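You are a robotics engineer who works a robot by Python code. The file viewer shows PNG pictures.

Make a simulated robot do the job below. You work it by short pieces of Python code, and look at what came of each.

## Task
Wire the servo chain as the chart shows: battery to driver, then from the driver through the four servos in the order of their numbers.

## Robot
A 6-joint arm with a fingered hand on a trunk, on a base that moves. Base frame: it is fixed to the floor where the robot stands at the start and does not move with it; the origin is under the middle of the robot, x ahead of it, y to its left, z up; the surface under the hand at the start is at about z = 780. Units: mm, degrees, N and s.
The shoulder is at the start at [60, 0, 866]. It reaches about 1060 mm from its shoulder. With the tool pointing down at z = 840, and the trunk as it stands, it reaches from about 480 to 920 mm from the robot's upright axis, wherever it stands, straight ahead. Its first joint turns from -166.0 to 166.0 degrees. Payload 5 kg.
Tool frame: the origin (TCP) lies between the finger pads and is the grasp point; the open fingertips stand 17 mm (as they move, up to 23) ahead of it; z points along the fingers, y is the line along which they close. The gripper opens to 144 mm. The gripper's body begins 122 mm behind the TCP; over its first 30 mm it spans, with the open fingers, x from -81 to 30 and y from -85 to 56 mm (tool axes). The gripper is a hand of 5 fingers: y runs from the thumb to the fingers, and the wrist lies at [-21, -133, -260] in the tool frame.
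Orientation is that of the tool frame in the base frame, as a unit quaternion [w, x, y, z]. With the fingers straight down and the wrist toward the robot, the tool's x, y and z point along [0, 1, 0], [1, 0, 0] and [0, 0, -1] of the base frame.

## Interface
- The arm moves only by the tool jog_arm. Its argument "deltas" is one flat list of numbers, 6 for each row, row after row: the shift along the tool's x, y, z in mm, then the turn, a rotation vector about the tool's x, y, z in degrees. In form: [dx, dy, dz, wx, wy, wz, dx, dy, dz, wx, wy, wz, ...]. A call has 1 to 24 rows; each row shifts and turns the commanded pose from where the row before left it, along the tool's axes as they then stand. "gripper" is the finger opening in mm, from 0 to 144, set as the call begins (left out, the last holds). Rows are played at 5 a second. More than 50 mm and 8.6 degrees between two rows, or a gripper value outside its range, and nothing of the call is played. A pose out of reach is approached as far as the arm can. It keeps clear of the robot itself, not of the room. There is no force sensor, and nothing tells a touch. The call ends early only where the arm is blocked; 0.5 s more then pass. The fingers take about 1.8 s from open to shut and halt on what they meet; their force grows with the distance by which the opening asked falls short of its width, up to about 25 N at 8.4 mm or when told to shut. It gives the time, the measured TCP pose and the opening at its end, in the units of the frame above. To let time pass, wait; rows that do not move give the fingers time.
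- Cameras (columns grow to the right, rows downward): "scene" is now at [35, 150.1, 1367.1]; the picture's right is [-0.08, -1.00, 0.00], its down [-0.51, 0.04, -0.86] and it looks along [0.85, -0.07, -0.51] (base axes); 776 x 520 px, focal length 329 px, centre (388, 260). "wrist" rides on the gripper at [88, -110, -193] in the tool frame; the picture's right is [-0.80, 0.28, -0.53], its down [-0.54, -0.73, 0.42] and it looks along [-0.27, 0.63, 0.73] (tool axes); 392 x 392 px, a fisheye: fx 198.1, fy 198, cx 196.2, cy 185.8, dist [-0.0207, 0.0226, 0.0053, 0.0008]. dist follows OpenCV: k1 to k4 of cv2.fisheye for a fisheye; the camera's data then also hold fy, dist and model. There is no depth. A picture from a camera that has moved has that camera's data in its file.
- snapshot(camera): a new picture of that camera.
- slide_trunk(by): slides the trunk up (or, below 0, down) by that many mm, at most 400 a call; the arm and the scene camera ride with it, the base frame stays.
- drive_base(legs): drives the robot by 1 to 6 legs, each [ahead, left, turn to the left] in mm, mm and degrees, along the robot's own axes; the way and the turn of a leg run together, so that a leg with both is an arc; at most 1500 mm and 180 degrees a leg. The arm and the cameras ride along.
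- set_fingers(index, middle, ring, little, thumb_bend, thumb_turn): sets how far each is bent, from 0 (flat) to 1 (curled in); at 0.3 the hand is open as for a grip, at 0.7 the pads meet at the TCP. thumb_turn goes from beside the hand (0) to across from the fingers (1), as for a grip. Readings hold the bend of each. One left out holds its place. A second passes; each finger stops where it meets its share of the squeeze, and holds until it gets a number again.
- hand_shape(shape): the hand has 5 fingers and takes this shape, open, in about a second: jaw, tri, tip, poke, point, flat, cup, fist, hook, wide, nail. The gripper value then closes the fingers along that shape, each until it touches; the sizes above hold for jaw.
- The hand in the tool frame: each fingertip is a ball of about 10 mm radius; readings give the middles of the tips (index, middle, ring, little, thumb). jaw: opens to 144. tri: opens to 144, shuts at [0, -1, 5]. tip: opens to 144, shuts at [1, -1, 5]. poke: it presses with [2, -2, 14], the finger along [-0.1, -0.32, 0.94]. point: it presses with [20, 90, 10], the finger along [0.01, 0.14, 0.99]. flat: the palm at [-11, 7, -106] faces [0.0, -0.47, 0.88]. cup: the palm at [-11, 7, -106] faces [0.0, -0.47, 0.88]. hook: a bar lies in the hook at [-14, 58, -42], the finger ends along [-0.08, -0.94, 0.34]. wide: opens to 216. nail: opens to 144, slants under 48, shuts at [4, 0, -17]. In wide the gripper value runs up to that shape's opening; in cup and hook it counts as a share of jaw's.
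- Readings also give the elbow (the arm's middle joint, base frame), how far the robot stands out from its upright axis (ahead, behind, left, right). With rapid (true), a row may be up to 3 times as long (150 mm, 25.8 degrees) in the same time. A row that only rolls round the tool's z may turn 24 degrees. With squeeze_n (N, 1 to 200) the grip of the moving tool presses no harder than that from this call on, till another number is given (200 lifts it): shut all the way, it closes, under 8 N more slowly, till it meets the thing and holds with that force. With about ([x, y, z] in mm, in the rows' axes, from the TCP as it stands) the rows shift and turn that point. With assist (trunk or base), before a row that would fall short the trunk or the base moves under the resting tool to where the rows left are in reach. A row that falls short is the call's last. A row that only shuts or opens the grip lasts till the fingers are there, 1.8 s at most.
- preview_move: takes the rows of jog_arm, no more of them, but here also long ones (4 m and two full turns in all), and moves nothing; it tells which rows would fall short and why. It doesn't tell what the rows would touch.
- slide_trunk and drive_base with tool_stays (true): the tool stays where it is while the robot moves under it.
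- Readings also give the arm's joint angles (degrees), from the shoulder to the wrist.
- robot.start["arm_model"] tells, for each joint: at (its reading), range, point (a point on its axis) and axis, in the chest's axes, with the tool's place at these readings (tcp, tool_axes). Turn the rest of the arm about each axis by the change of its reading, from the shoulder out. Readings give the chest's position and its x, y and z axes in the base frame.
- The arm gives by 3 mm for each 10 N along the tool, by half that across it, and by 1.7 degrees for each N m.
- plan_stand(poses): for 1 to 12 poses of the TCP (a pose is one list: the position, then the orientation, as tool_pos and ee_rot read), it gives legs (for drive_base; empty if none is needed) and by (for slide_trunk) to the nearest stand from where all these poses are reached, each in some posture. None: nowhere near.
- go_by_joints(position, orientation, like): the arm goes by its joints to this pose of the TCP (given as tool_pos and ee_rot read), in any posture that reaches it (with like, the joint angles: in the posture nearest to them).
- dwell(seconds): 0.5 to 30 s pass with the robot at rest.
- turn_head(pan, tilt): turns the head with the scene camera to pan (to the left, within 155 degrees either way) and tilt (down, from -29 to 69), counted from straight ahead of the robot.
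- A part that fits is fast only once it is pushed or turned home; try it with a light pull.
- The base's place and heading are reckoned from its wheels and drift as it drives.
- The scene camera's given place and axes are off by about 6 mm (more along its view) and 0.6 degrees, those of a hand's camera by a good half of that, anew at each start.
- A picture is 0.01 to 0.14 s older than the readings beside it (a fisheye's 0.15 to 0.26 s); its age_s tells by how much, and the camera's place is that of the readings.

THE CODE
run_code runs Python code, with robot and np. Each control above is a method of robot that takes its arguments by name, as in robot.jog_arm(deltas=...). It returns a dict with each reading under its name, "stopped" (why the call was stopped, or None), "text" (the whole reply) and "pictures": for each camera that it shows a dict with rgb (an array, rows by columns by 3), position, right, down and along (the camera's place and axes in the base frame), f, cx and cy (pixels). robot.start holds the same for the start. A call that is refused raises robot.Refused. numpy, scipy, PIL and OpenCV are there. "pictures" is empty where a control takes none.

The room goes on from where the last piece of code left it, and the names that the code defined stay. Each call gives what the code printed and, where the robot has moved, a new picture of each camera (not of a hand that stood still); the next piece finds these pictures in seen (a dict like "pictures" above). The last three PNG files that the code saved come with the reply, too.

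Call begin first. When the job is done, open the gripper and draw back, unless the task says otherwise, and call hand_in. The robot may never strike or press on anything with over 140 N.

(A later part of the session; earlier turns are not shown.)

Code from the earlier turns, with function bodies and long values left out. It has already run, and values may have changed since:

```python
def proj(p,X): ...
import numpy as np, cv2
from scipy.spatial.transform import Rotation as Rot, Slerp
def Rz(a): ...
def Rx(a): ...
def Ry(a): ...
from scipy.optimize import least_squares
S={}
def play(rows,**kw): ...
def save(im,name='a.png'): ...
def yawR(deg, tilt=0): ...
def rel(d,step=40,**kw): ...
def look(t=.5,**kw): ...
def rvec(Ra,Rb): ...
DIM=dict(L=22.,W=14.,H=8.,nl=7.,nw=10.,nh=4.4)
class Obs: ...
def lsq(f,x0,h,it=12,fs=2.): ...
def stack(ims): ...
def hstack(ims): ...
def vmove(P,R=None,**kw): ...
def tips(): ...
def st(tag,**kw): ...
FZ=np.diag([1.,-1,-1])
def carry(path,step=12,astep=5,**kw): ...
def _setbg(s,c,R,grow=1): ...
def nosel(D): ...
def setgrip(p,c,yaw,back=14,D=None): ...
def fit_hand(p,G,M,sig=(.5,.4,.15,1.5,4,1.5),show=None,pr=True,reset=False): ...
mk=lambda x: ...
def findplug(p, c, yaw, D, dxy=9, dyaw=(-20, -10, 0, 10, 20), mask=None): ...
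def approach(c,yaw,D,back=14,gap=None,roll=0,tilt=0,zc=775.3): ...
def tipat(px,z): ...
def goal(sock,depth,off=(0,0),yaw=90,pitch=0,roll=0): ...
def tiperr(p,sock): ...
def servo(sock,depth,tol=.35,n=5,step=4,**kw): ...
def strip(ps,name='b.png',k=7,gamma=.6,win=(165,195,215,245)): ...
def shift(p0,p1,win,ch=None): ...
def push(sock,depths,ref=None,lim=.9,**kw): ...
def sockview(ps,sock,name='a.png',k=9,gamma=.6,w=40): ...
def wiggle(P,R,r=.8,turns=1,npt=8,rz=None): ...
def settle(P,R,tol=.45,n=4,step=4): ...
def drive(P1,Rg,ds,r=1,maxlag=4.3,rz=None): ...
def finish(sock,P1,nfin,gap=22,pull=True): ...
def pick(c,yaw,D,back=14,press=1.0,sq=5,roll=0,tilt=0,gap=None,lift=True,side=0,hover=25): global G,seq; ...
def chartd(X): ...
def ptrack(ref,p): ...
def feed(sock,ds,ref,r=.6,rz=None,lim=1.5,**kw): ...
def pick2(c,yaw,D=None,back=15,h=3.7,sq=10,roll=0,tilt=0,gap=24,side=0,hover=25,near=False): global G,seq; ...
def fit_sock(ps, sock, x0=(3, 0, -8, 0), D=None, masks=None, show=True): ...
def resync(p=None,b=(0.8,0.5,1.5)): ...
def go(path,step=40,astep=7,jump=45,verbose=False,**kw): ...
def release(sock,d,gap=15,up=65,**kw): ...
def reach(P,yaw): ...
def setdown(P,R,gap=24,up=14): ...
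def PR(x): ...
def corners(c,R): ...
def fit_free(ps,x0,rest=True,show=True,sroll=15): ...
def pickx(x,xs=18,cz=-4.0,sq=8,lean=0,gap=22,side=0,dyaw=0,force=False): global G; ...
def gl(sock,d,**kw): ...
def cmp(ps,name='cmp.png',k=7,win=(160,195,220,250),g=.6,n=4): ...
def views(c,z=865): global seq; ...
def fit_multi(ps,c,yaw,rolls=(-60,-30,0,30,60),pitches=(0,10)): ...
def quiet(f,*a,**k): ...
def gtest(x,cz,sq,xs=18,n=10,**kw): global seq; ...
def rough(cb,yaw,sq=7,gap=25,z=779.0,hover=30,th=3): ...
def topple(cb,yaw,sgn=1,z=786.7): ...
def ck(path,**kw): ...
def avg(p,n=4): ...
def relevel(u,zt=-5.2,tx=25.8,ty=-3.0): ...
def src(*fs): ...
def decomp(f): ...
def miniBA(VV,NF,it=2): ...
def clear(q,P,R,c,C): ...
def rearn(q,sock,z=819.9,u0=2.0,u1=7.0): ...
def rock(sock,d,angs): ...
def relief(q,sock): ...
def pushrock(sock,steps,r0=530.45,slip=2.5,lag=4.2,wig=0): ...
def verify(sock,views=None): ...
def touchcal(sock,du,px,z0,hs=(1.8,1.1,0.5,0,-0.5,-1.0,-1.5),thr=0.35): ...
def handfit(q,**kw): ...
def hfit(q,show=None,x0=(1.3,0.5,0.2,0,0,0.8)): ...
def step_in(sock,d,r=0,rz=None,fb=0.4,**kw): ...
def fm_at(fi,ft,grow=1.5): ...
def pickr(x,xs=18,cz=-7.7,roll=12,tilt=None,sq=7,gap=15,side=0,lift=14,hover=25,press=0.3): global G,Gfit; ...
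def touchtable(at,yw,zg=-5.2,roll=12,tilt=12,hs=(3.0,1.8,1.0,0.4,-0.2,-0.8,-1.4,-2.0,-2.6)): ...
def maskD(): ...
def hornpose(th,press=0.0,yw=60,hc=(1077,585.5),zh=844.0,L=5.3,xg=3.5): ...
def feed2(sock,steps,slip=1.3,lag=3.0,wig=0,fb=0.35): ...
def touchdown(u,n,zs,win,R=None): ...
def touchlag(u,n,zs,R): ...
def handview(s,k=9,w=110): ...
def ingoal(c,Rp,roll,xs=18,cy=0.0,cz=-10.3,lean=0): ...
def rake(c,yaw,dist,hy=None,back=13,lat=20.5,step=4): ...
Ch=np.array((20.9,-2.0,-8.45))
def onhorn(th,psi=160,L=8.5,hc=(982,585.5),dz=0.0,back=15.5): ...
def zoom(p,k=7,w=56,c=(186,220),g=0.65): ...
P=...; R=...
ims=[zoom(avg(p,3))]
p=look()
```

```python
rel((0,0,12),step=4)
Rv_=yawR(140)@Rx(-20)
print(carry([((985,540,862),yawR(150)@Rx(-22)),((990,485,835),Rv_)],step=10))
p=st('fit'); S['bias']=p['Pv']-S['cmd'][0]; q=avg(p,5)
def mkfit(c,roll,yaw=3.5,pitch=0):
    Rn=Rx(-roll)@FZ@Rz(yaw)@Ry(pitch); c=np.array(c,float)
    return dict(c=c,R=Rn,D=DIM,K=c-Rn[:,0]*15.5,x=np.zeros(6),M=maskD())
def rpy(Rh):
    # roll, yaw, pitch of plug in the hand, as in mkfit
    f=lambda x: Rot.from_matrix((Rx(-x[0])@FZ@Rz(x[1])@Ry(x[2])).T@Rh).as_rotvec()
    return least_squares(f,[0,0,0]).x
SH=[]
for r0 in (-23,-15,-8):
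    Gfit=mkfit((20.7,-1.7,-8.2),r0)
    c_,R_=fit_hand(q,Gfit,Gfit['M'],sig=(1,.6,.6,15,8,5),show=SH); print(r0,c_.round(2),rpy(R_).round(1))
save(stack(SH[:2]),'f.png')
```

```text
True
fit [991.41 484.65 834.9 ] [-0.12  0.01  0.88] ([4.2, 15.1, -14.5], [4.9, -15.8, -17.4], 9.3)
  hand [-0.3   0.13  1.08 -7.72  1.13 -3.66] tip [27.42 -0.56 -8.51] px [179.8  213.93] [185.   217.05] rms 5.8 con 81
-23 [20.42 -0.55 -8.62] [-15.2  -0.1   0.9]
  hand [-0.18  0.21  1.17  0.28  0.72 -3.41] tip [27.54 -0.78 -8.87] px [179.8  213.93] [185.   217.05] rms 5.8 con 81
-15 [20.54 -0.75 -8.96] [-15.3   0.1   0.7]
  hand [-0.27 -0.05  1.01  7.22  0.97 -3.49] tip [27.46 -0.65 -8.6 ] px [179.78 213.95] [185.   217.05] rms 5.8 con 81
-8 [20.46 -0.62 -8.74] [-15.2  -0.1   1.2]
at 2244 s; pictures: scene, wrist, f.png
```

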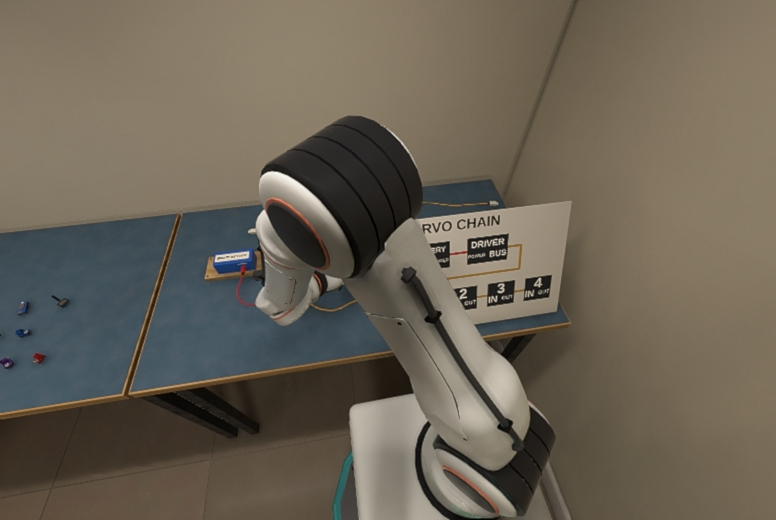

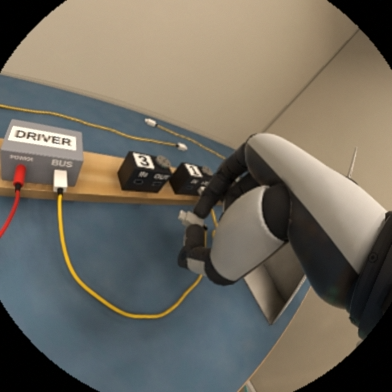

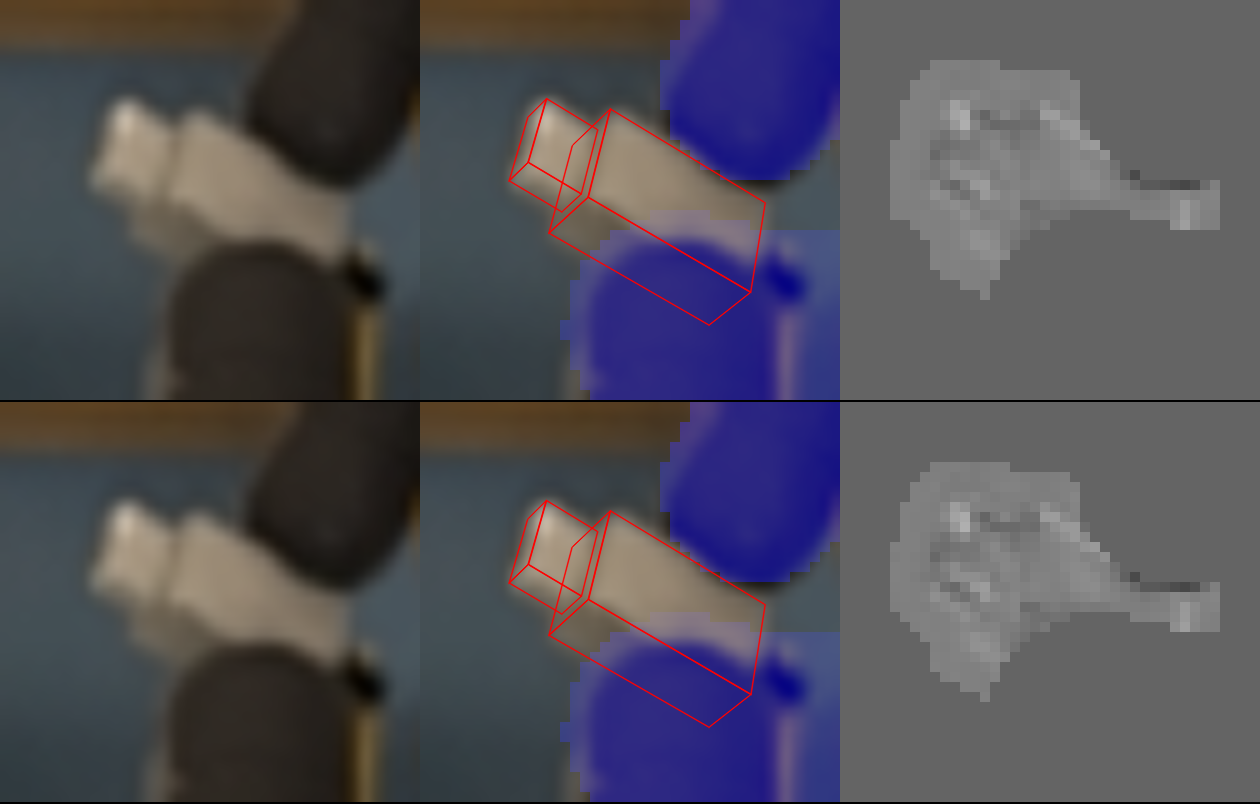

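```python
def hp(th,cy,cz,psi=162,L=8.8,hc=(982.4,585.1),dz=0.0,xs=20.5,yw=0,zc=848.0,side=None):
    Rp=Rz(psi); sg=side or (1 if th<=0 else -1)
    K=np.array((hc[0],hc[1],zc+dz))+sg*L*Rp[:,1]
    Rh=Rx(-th)@FZ@Rz(yw); R=Rp@Rh.T
    return K-R@np.array((xs-15.5,cy,cz)),R
P,R=hp(-15.2,-0.7,-8.8); P2,R2=hp(-31,-1.3,-7.8)
print(ck([(P+(0,-30,20)-S['bias'],R),(P+(0,0,10)-S['bias'],R),(P2-S['bias'],R2)]))
print(carry([((987,510,862),yawR(150)@Rx(-16)),(P+(0,0,16),R)],step=12))
p=st('hov'); S['bias']=p['Pv']-S['cmd'][0]
p=settle(P+(0,0,3),R,tol=0.4,n=4,step=2); ims=[zoom(p)]
for dz in (1.5,0.6,-0.2):
    vmove(P+(0,0,dz),R,step=1); p=look(); print(dz,(p['Pv']-P).round(2),tips()); 
ims.append(zoom(p))
save(hstack(ims),'b.png')
```

```text
(True, ['[985. 548. 856.] q [ -30.   24.  128. -117.   44.  133.] err 0.0 jump 12', '  [985. 578. 846.] q [ -28.   28.  123. -118.   43.  132.] err 0.0 jump 5', '  [985. 580. 838.] q [ -33.   36.  126. -139.   68.  145.] err 0.0 jump 25', "  {'table': (84, 'palm'), 'board': (23, 'knuckles'), 'wall': (233, 'knuckles'), 'rwall': (328, 'upper'), 'chart': (74, 'palm')} True"])
True
hov [985.92 578.46 856.41] [ 0.43 -0.13  0.8 ] ([4.0, 13.8, -17.2], [4.2, -16.0, -18.2], 10.3)
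1.5 [0.09 0.03 1.39] ([4.0, 13.8, -17.2], [3.8, -15.7, -18.0], 10.0)
0.6 [0.22 0.79 0.26] ([4.0, 13.8, -17.2], [3.8, -16.9, -18.2], 10.4)
-0.2 [-0.73  0.59 -0.05] ([4.0, 13.8, -17.2], [3.8, -16.9, -18.2], 10.9)
at 2256 s; pictures: scene, wrist, b.png
```

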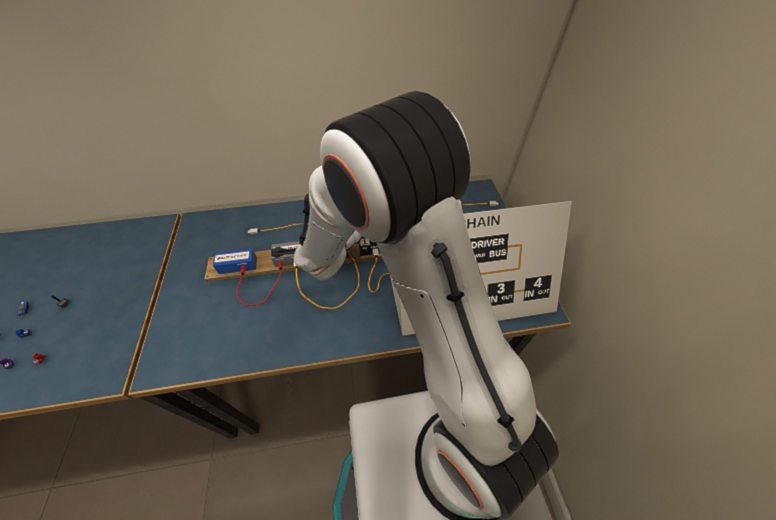

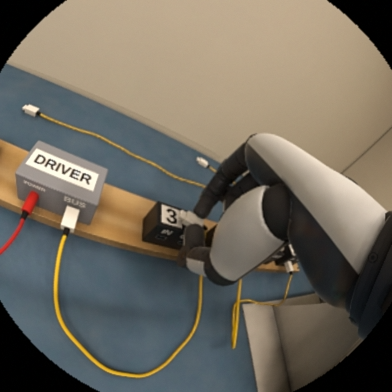

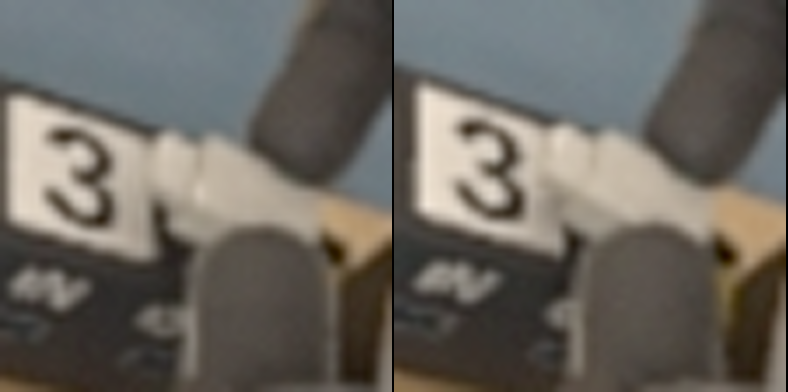

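```python
play([[0]*6],gripper=14); p=look(); print((p['Pv']-P).round(2),tips()); ims=[zoom(p,k=6)]
for th in (-19,-23,-27,-31,-31):
    f=(th+15.2)/(-31+15.2)
    P,R=hp(th,-0.7-0.6*f,-8.8+1.0*f); vmove(P,R,step=1.5,astep=2); p=look(); e=p['Pv']-P
    S['bias']=S['bias']+0.7*e
    print(th,e.round(2),rvec(p['Rv'],R).round(1),p['nf'],tips()); ims.append(zoom(p,k=6))
save(stack([hstack(ims[:3]),hstack(ims[3:])]),'b.png')
```

```text
[-0.9   0.42 -0.74] ([4.4, 16.3, -16.0], [4.1, -18.9, -17.5], 12.6)
-19 [-0.56  0.52 -0.44] [0.3 0.3 0.7] 5 ([4.4, 16.3, -16.0], [4.1, -18.9, -17.5], 12.6)
-23 [ 0.3  -0.33 -0.47] [0.2 0.2 0.9] 5 ([4.4, 16.3, -16.0], [4.1, -18.9, -17.5], 12.6)
-27 [-0.73  0.19  0.33] [ 0.3 -0.   0.8] 5 ([4.4, 16.3, -16.0], [4.1, -18.9, -17.5], 12.6)
-31 [ 0.13 -1.11  0.04] [0.1 0.3 0.8] 6 ([4.4, 16.3, -16.0], [4.1, -18.9, -17.5], 12.6)
-31 [ 0.25 -0.4   0.  ] [0.1 0.3 0.8] 6 ([4.4, 16.3, -16.0], [4.0, -18.0, -17.8], 13.0)
at 2264 s; pictures: scene, wrist, b.png
```

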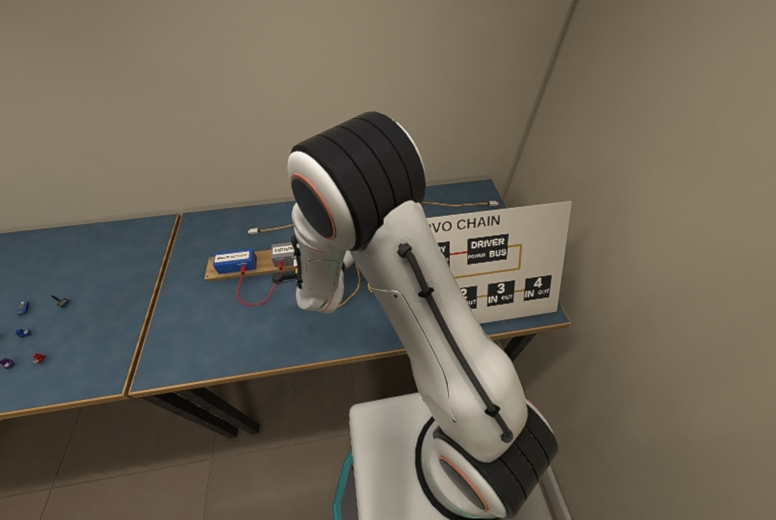

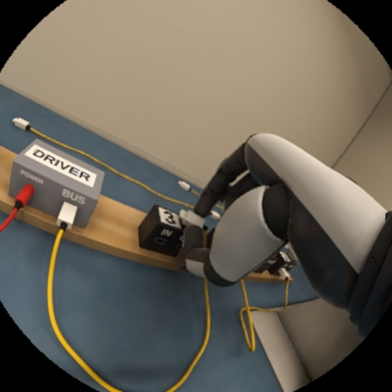

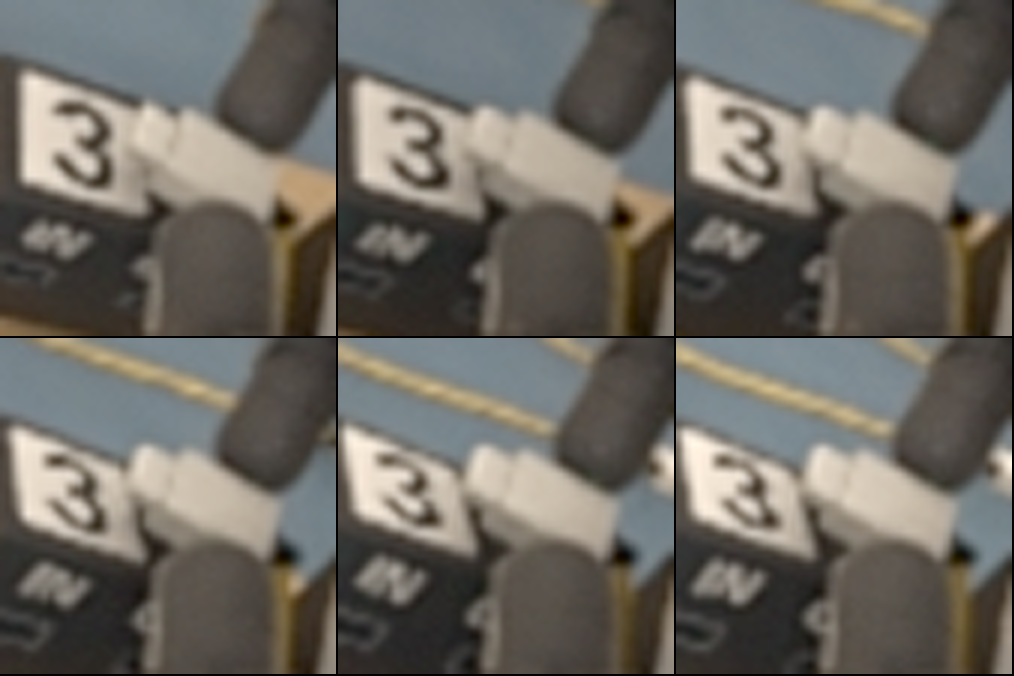

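```python
q=avg(p,6); SH=[]
def labelmask(p,c=966):
    m=np.zeros((392,392),np.uint8)
    cv2.fillPoly(m,[proj(p,[[c-29,571,838],[c+1,571,838],[c+1,601,838],[c-29,601,838]]).round().astype(np.int32)],1)
    return cv2.dilate(m,np.ones((2,2),np.uint8))>0
for r0 in (-31,-15):
    Gfit=mkfit((20.5,-1.3,-8.0),r0,yaw=0); M_=Gfit['M']|labelmask(q)
    c_,R_=fit_hand(q,Gfit,M_,sig=(1,.8,.8,15,8,5),show=SH); print(r0,c_.round(2),rpy(R_).round(1), (p['Pv']+p['Rv']@c_).round(1))
save(stack(SH[:2]),'f.png')
```

```text
hand [  0.83   2.64   3.6  -23.34   2.11  -0.89] tip [ 28.32  -1.65 -11.55] px [180.09 213.45] [185.42 216.6 ] rms 6.8 con 97
-31 [ 21.32  -1.67 -11.83] [-7.6 -0.4  2.2] [963.7 578.8 851.4]
  hand [ 0.79  1.48  4.02 -7.35  1.72 -0.65] tip [ 28.27  -1.57 -11.55] px [180.14 213.41] [185.44 216.59] rms 6.7 con 96
-15 [ 21.28  -1.61 -11.78] [-7.6 -0.5  1.8] [963.8 578.8 851.4]
at 2264 s; pictures: f.png
```

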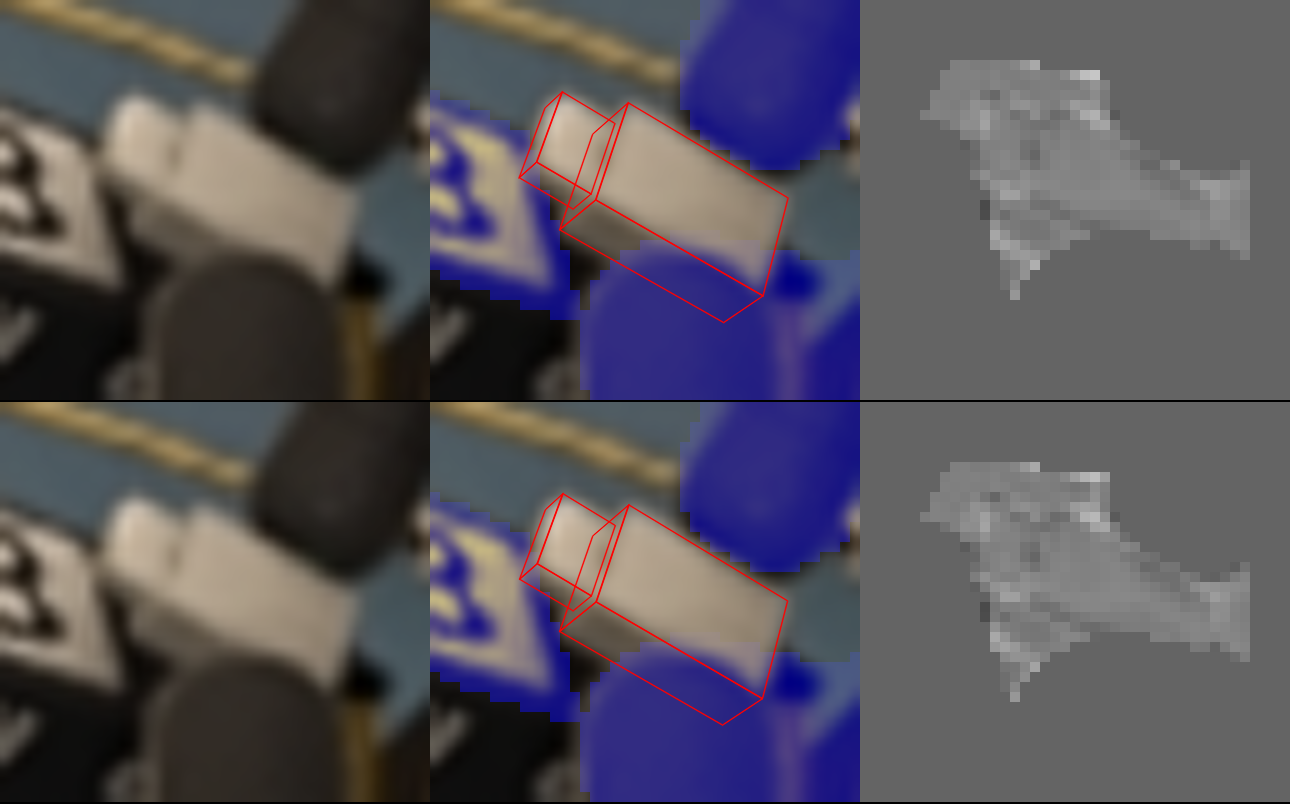

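```python
ims=[]
for th,cz in ((-25,-8.6),(-19,-9.3),(-13,-9.8),(-9,-10)):
    P,R=hp(th,-1.0,cz,L=8.3); vmove(P,R,step=1.5,astep=2); p=look(); e=p['Pv']-P
    S['bias']=S['bias']+0.7*e
    print(th,e.round(2),rvec(p['Rv'],R).round(1),p['nf'],tips()); ims.append(zoom(p,k=6))
q=avg(p,6); SH=[]
Gfit=mkfit((20.5,-1.0,-9.5),-9,yaw=0); M_=Gfit['M']|labelmask(q)
c_,R_=fit_hand(q,Gfit,M_,sig=(1,.8,.8,15,8,5),show=SH); print(c_.round(2),rpy(R_).round(1), (p['Pv']+p['Rv']@c_).round(1))
save(stack([hstack(ims),SH[0]]),'b.png')
```

```text
-25 [-0.69  1.22  0.06] [0.4 0.2 0.9] 5 ([4.2, 15.8, -16.7], [5.1, -17.7, -17.7], 13.9)
-19 [ 0.59  0.74 -0.17] [0.3 0.1 0.8] 6 ([3.9, 15.2, -16.2], [4.0, -18.1, -18.1], 13.1)
-13 [-0.18  0.37  0.56] [0.3 0.3 0.7] 4 ([3.9, 15.2, -16.2], [4.8, -18.1, -18.2], 13.2)
-9 [-0.11 -0.24  1.  ] [0.3 0.  0.5] 4 ([3.8, 16.4, -16.4], [4.8, -18.1, -18.2], 13.7)
  hand [ 0.24  0.41  1.98 -5.05  1.78 -0.8 ] tip [ 27.72  -0.87 -10.79] px [180.44 213.37] [185.71 216.55] rms 13.2 con 96
[ 20.73  -0.94 -11.02] [-3.9 -0.7  1.8] [964.7 581.5 850. ]
at 2270 s; pictures: scene, wrist, b.png
```

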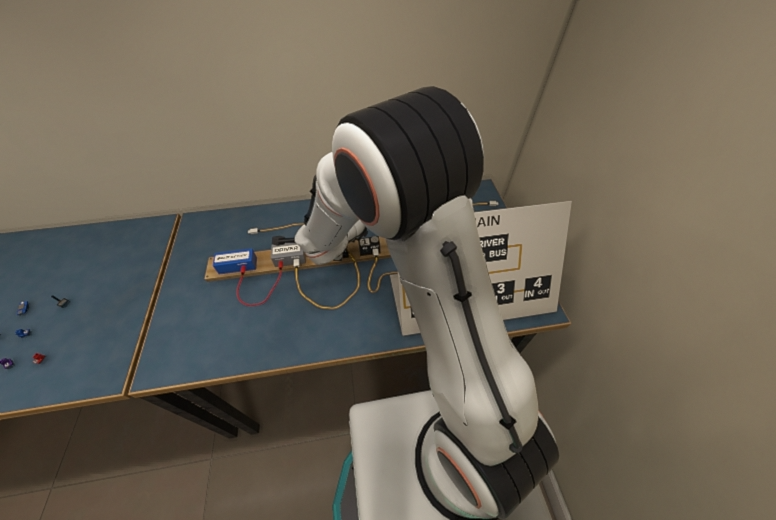

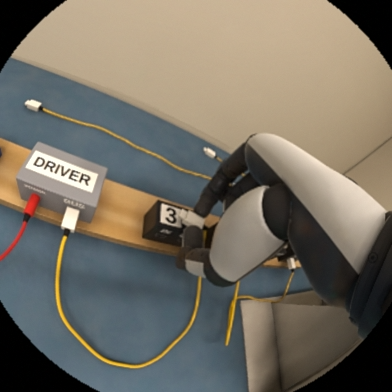

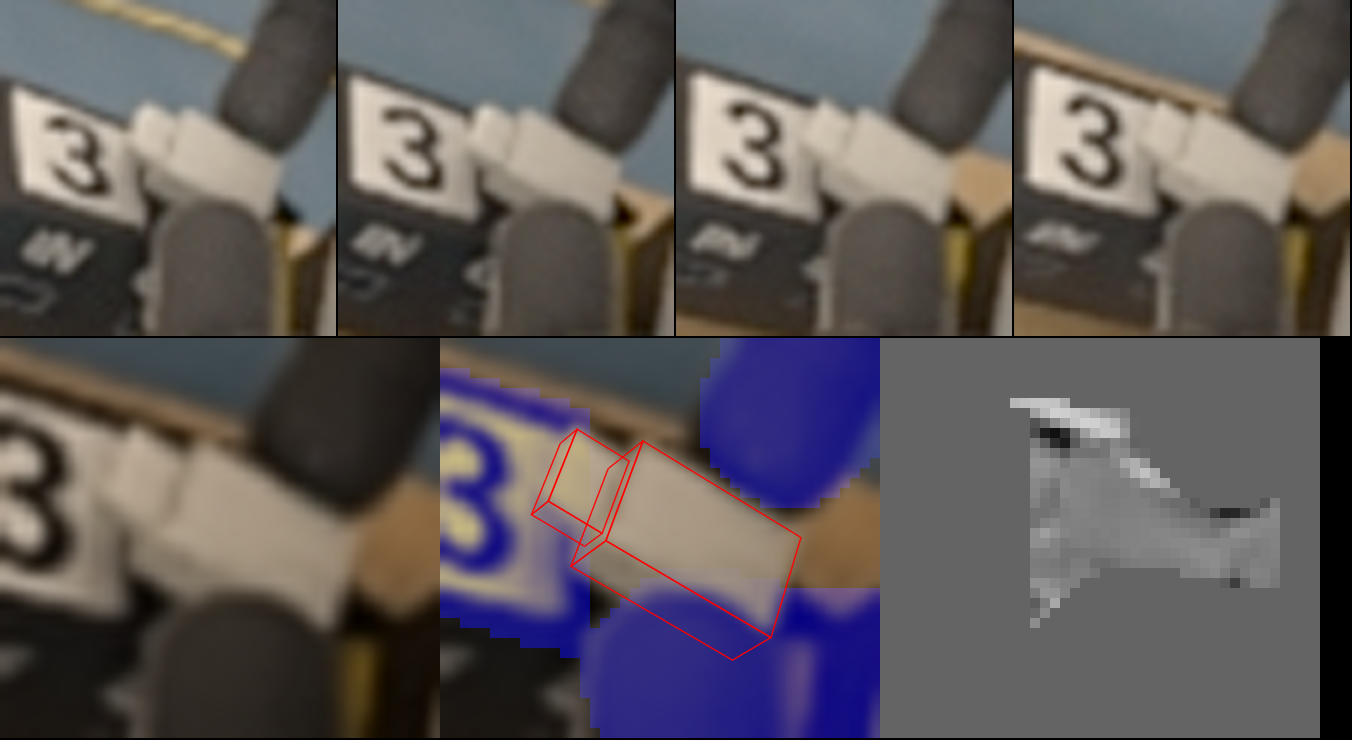

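```python
P,R=hp(-6,-1.0,-11,L=8.0,dz=0.6); p=settle(P,R,tol=0.4,n=3,step=1.5); print((p['Pv']-P).round(2),tips()); ims=[zoom(p,k=6)]
play([[0]*6],gripper=19); p=look(); print((p['Pv']-P).round(2),tips()); ims.append(zoom(p,k=6))
P,R=hp(-12,-1.0,-8.5,L=8.0); vmove(P,R,step=1.5,astep=2); p=look(); print((p['Pv']-P).round(2),tips()); ims.append(zoom(p,k=6))
q=avg(p,6); SH=[]
Gfit=mkfit((20.5,-1.0,-8.5),-12,yaw=0); M_=Gfit['M']|labelmask(q)
c_,R_=fit_hand(q,Gfit,M_,sig=(1,.8,.8,15,8,5),show=SH); print(c_.round(2),rpy(R_).round(1), (p['Pv']+p['Rv']@c_).round(1))
save(stack([hstack(ims),SH[0]]),'b.png')
```

```text
!! off [-0.8  1.2  6. ] None
!! off [-1.   1.2  7. ] None
!! off [-1.1  1.2  8.6] None
[-0.06  0.21  1.4 ] ([4.1, 15.7, -17.3], [4.6, -18.9, -19.1], 13.8)
[-0.23 -0.45  1.29] ([3.9, 19.7, -17.4], [5.5, -20.4, -18.4], 19.3)
[ 0.52  0.77 -3.51] ([3.6, 22.4, -15.0], [3.8, -20.2, -19.2], 21.4)
  hand [ 0.42  1.42  5.8  -4.25 -0.35  1.62] tip [ 27.91  -1.78 -14.72] px [181.72 212.84] [187.   215.97] rms 8.3 con 99
[ 20.91  -1.6  -14.64] [-7.7  1.6 -0.4] [964.8 581.  850.5]
at 2276 s; pictures: scene, wrist, b.png
```

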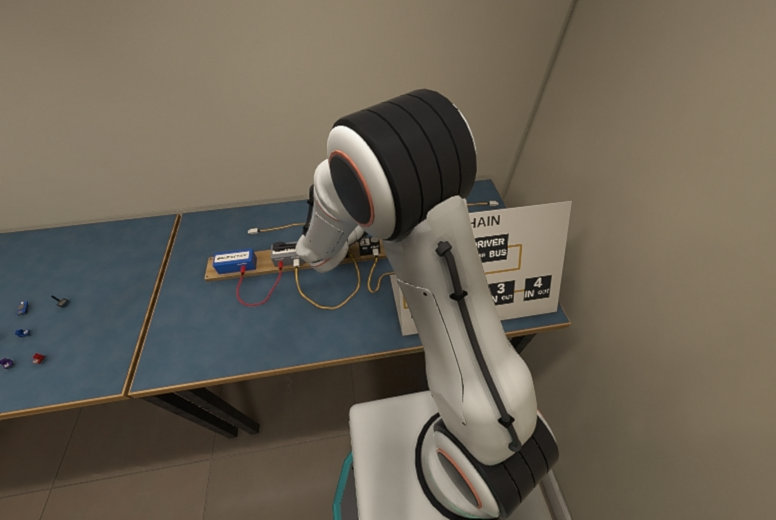

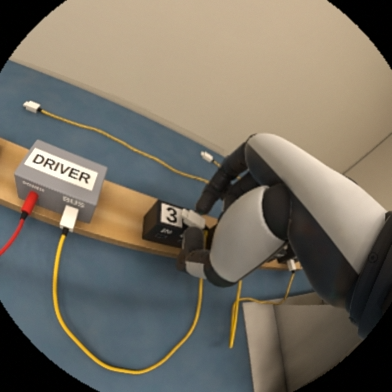

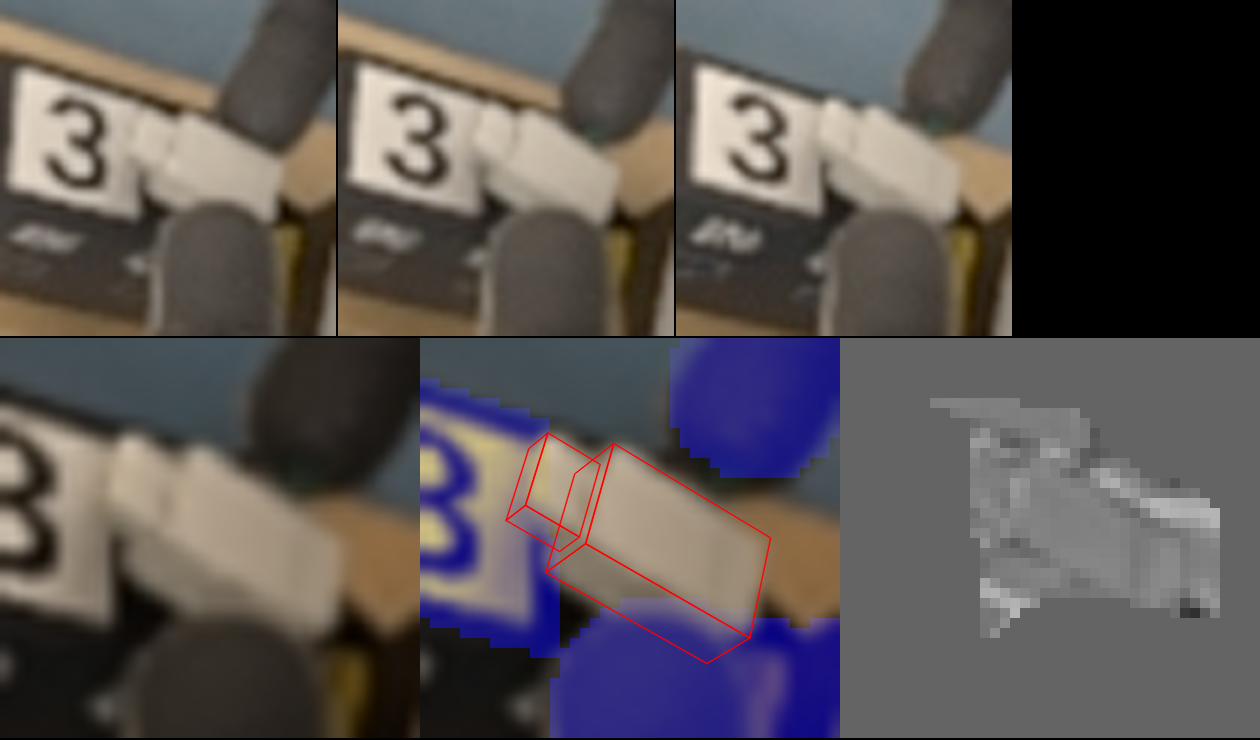

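```python
print(S['bias'])
rel((0,0,4.5),step=1.5); p=look(); S['bias']=p['Pv']-S['cmd'][0]; print(S['bias'],(p['Pv']-P).round(2),tips())
ims=[zoom(p,k=6)]
def hornfit(p,th,cz=-8.5,n=5,xs=20.5,c=966):
    q=avg(p,n); sh=[]
    Gf=mkfit((xs,-1.0,cz),th,yaw=0); M_=Gf['M']|labelmask(q,c)
    c_,R_=fit_hand(q,Gf,M_,sig=(1.5,1.5,.8,15,8,5),show=sh,pr=False)
    Rw=p['Rv']@R_; w=p['Pv']+p['Rv']@c_
    print('  hand',c_.round(2),rpy(R_).round(1),'world',w.round(1),'ypr',Rot.from_matrix(Rw).as_euler('ZYX',degrees=True).round(1),'px',Gf['px'].round(1))
    return sh[0]
f1=hornfit(p,-12,-7.5)
P,R=hp(-20,-1.0,-8.0,L=8.0); vmove(P,R,step=1.5,astep=2); p=look(); print((p['Pv']-P).round(2),tips()); S['bias']=S['bias']+0.7*(p['Pv']-P)
f2=hornfit(p,-20,-8)
save(stack([f1,f2]),'b.png')
```

```text
[-0.93169217  1.38482849  7.77880674]
[-0.81230089  1.52557691  4.89734994] [0.12 0.14 1.62] ([4.1, 19.5, -16.1], [3.7, -20.4, -17.8], 19.8)
  hand [ 21.77  -1.21 -12.23] [-7.6 -0.2 -1.6] world [963.8 581.5 853.3] ypr [162.8  -1.8  -4.7] px [180.3 212.6]
[-0.3  -0.72 -0.14] ([4.1, 19.5, -16.1], [3.7, -20.4, -17.8], 19.8)
  hand [ 21.16   0.62 -11.29] [-16.1  -1.9   1.5] world [964.4 581.8 851.6] ypr [160.9   1.1  -4. ] px [180.7 211.9]
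at 2280 s; pictures: scene, wrist, b.png
```

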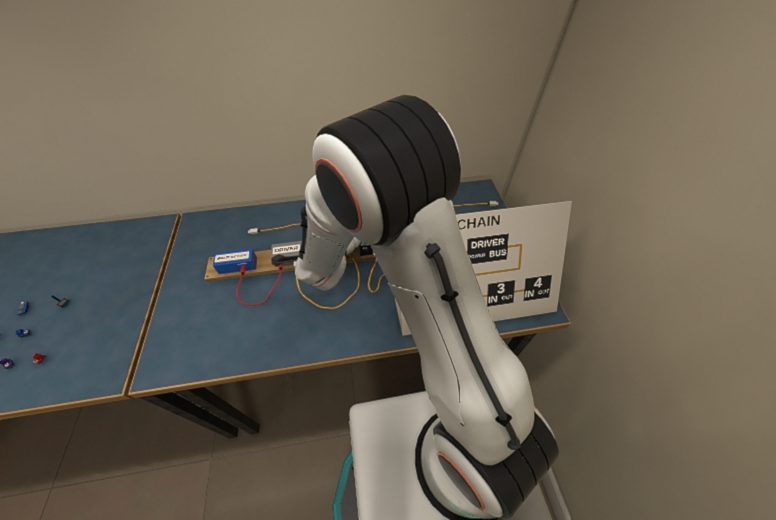

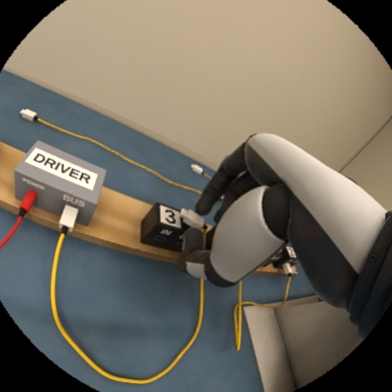

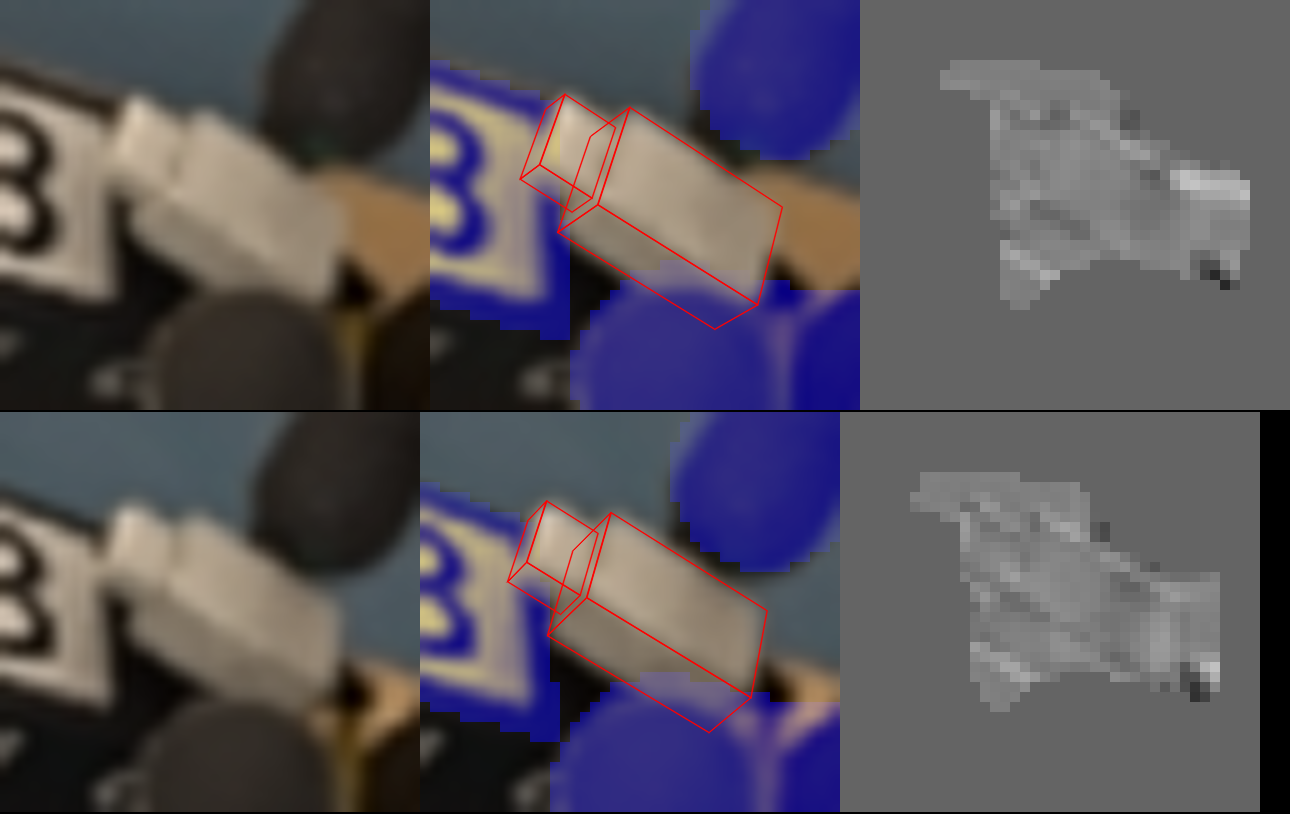

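```python
qa=avg(p,5); Ma=maskD()|labelmask(qa)
play([[0]*6],gripper=25)
for th in (-25,-30,-30):
    P,R=hp(th,-1.4,-9.0,L=8.0); vmove(P,R,step=1.5,astep=2); p=look(); e=p['Pv']-P; print(e.round(2),tips()); S['bias']=S['bias']+0.7*e
qb=avg(p,5); Mb=maskD()|labelmask(qb)
def fitw(qs,Ms,x0,sig,show=True,k=8):
    x=np.array(x0,float); x0=x.copy(); sig=np.array(sig,float)
    for it in range(3):
        O=[Obs(q,*PR(x),m,DIM) for q,m in zip(qs,Ms)]
        f=lambda x: np.r_[np.concatenate([o.res(*PR(x))/(3+0.06*o.con) for o in O]),(x-x0)/sig]
        x,r_,cov=lsq(f,x,(0.15,0.15,0.15,0.7,0.7,0.7))
    print(x.round(2),'cost',round(float((r_**2).sum()),1),len(r_))
    return x,[o.show(*PR(x),k) for o in O]
xa,s1_=fitw([qa,qb],[Ma,Mb],(967,585,848.2,161,0,0),(9,9,.02,9,.05,.05))
xb,s2_=fitw([qa,qb],[Ma,Mb],(965,582,850,161,0,0),(9,9,5,9,9,9))
save(stack(s1_+s2_[1:]),'f.png')
```

```text
[-0.  -0.5 -0.5] ([4.1, 22.5, -16.7], [3.2, -24.1, -18.4], 23.5)
[-0.26 -0.94 -0.28] ([4.1, 22.5, -16.7], [3.2, -24.1, -18.4], 23.6)
[ 0.76 -0.58  0.56] ([4.1, 22.5, -16.7], [3.5, -24.9, -18.5], 26.2)
[ 9.6749e+02  5.8554e+02  8.4823e+02  1.6175e+02  5.0000e-02 -1.4100e+00] cost 2372.8 1005
[965.8  583.65 849.75 159.54   2.11  -6.26] cost 1285.6 1047
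at 2284 s; pictures: scene, wrist, f.png
```

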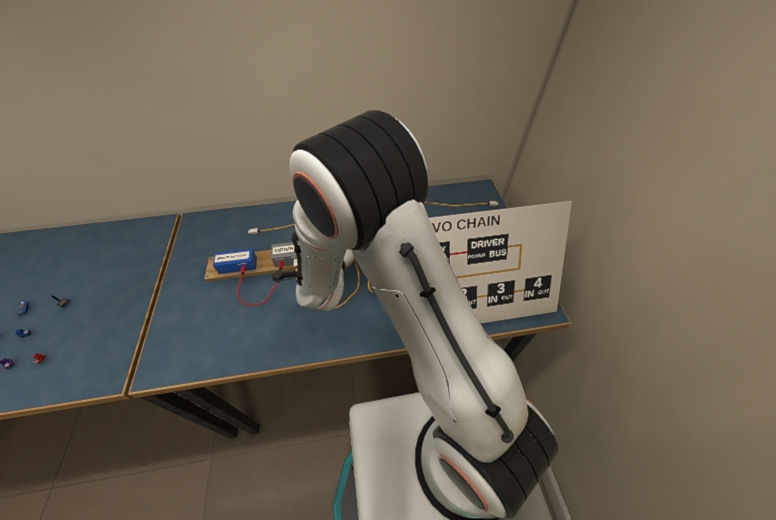

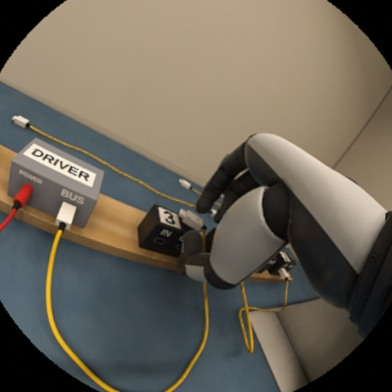

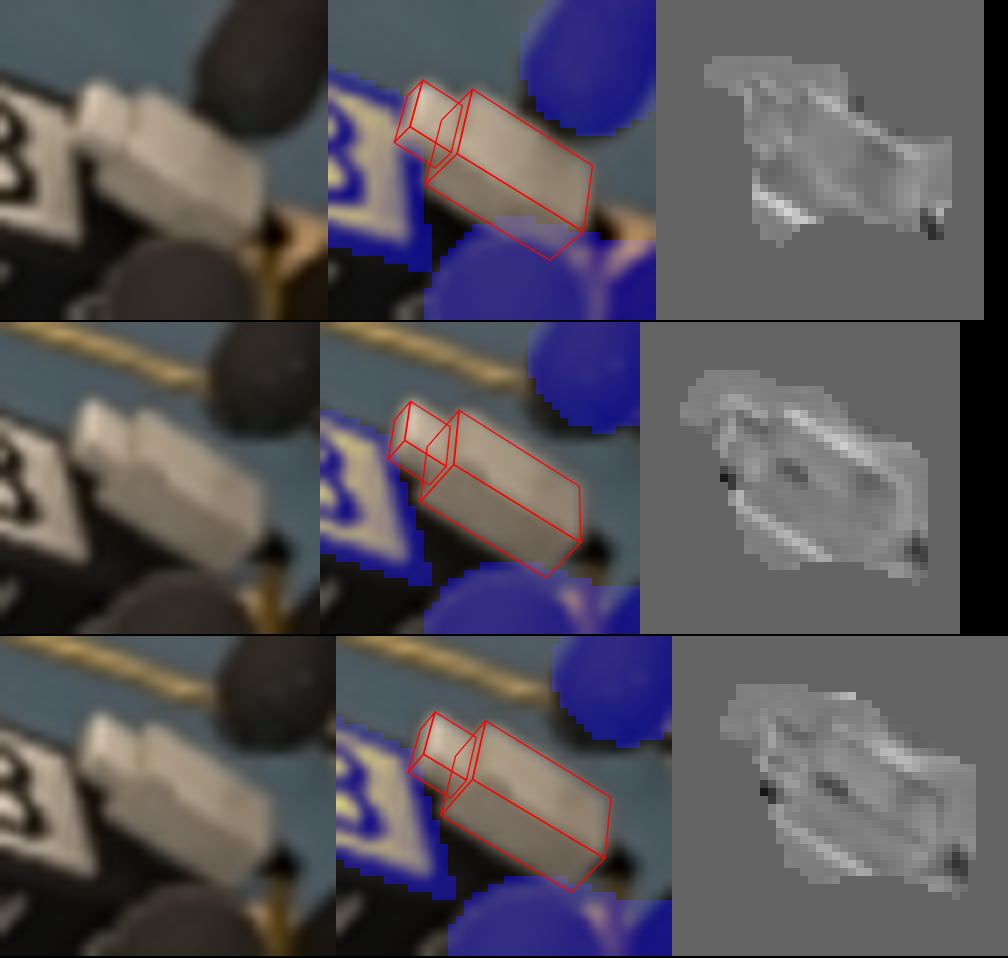

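```python
P,R=hp(-30,-1.4,-9.0,L=9.3,psi=161.5)
for i in range(3):
    vmove(P,R,step=1.5); p=look(); e=p['Pv']-P; print(e.round(2),tips())
    if np.abs(e).max()<0.45 or i==2: break
    S['bias']=S['bias']+0.7*np.clip(e,-1,1)
ims=[zoom(avg(p,3),k=6)]
play([[0]*6],gripper=0,squeeze_n=2.5); p=look(); print((p['Pv']-P).round(2),tips()); ims.append(zoom(avg(p,3),k=6))
play([[0]*6],gripper=0,squeeze_n=6); p=look(); print((p['Pv']-P).round(2),tips()); ims.append(zoom(avg(p,3),k=6))
f1=hornfit(p,-30,-9,xs=19.5)
save(stack([hstack(ims),f1]),'b.png')
```

```text
!! off [-0.4  0.8  6.2] None
[-0.07 -0.36  0.66] ([4.1, 22.5, -16.7], [3.1, -23.9, -18.8], 25.8)
!! off [-0.4  0.4  6.8] None
[ 0.11 -0.32  0.65] ([4.1, 22.5, -16.7], [3.1, -23.9, -18.8], 26.1)
!! off [-0.1  0.7  6.8] None
[ 0.21  0.16 -0.1 ] ([4.1, 22.5, -16.7], [3.1, -23.9, -18.8], 25.8)
[ 0.25  0.27 -0.71] ([4.0, 17.8, -16.5], [3.1, -23.9, -18.8], 19.0)
[ 0.07 -0.51 -0.55] ([3.7, 16.3, -16.4], [3.3, -23.5, -18.2], 15.9)
  hand [ 20.99  -1.46 -11.82] [-26.1  -2.8   1. ] world [963.9 579.1 849.8] ypr [159.4   1.   -4. ] px [180.5 213.3]
at 2296 s; pictures: scene, wrist, b.png
```

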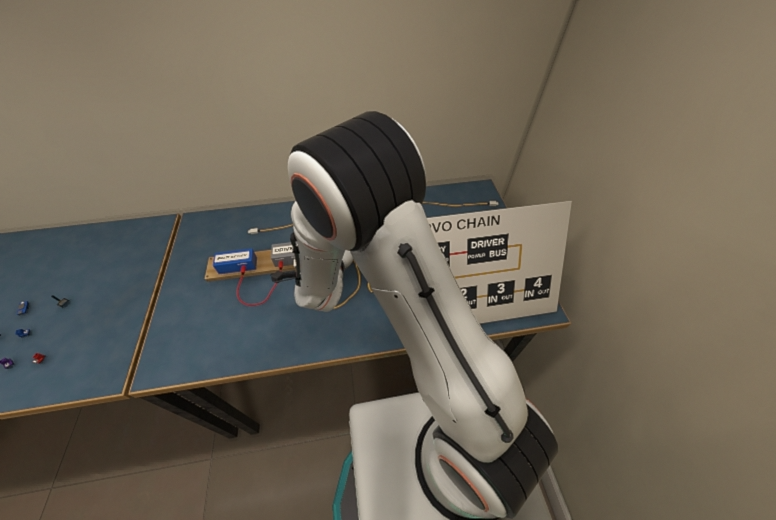

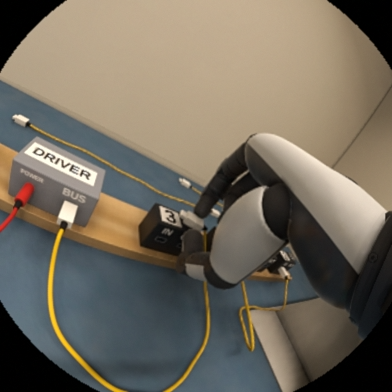

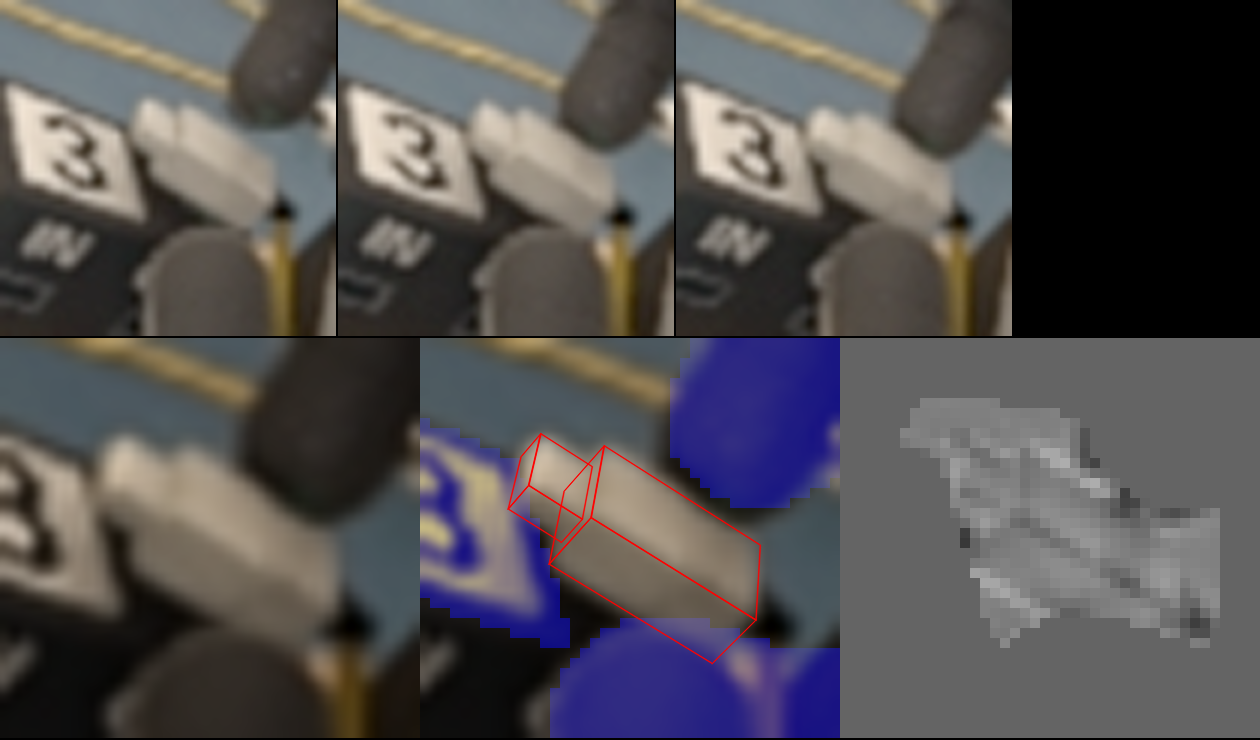

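```python
for ye in (-16,-13,-10):
    print(ye,[(p['Pv']+p['Rv']@np.array((x_,ye,-4.0))).round(1) for x_ in (-5,15)])
play([[0]*6],gripper=19,squeeze_n=3); p=look(); print((p['Pv']-P).round(2),tips()); ims=[zoom(p,k=6)]
for dz in (1.5,3.0):
    vmove(P+(0,0,dz),R,step=1); p=look(); print(dz,(p['Pv']-P).round(2),tips()); ims.append(zoom(p,k=6))
save(hstack(ims),'b.png')
```

```text
-16 [array([986. , 563. , 835.8]), array([967. , 569.1, 835.8])]
-13 [array([986.8, 565.5, 837.3]), array([967.8, 571.5, 837.3])]
-10 [array([987.6, 567.9, 838.8]), array([968.5, 574. , 838.8])]
[ 0.31  0.88 -0.7 ] ([4.4, 17.3, -16.5], [3.3, -24.7, -18.5], 18.5)
1.5 [-0.72  1.27  0.35] ([4.4, 17.3, -16.5], [3.2, -24.8, -17.8], 18.8)
3.0 [-0.11  0.96  1.25] ([4.4, 17.3, -16.5], [3.2, -24.8, -17.8], 18.7)
at 2301 s; pictures: scene, wrist, b.png
```

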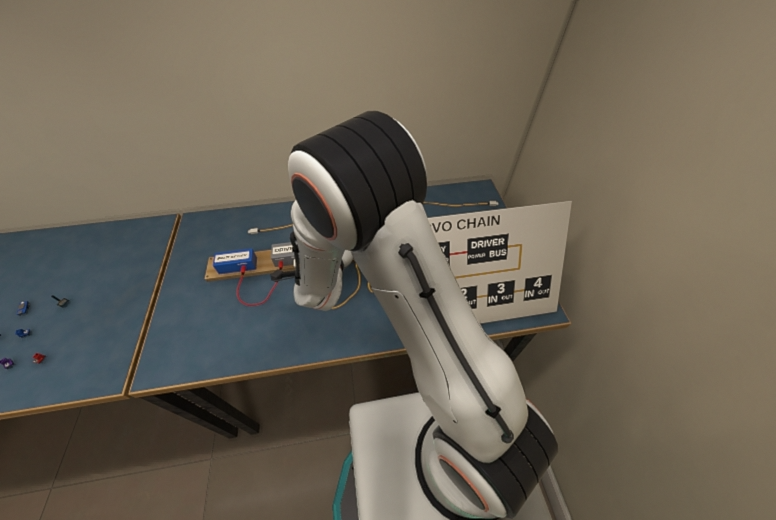

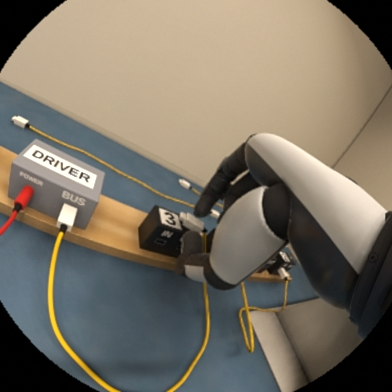

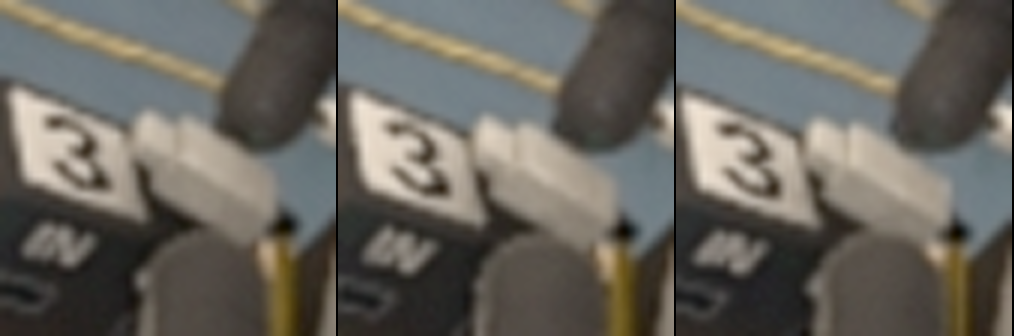

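```python
vmove(P+(0,0,5.5),R,step=1); p=look(); print((p['Pv']-P).round(2),tips()); S['bias']=p['Pv']-S['cmd'][0]; print(S['bias'])
def flatfit(p,x0,c=966,n=5):
    q=avg(p,n); x,s_=fitw([q],[maskD()|labelmask(q,c)],(x0[0],x0[1],848.2,x0[2],0,0),(9,9,.002,9,.005,.005))
    a=np.radians(x[3]); K=x[:2]-15.5*np.array((np.cos(a),np.sin(a)))-np.array((c+16.4,585.1))
    print('L %.1f along %.1f'%(K@(-np.sin(a),np.cos(a)),K@(np.cos(a),np.sin(a))))
    return x,s_[0]
np.set_printoptions(suppress=True)
xh,f1=flatfit(p,(966,582,160))
play([[0]*6],gripper=16,squeeze_n=2); p=look(); print((p['Pv']-P).round(2),tips())
xh,f2=flatfit(p,(966,582,160))
save(stack([f1,f2]),'b.png')
```

```text
[0.12 1.22 4.3 ] ([3.7, 19.6, -16.1], [2.7, -21.3, -18.8], 19.9)
[-0.52024101  0.36017995  4.35808196]
[966.21 582.17 848.2  161.92   0.    -0.  ] cost 467.7 399
L 7.8 along -1.0
[0.12 1.19 4.3 ] ([4.4, 18.4, -15.9], [2.4, -19.3, -18.2], 17.3)
[967.02 583.49 848.2  163.76   0.    -0.  ] cost 482.1 402
L 5.8 along -1.2
at 2305 s; pictures: scene, wrist, b.png
```

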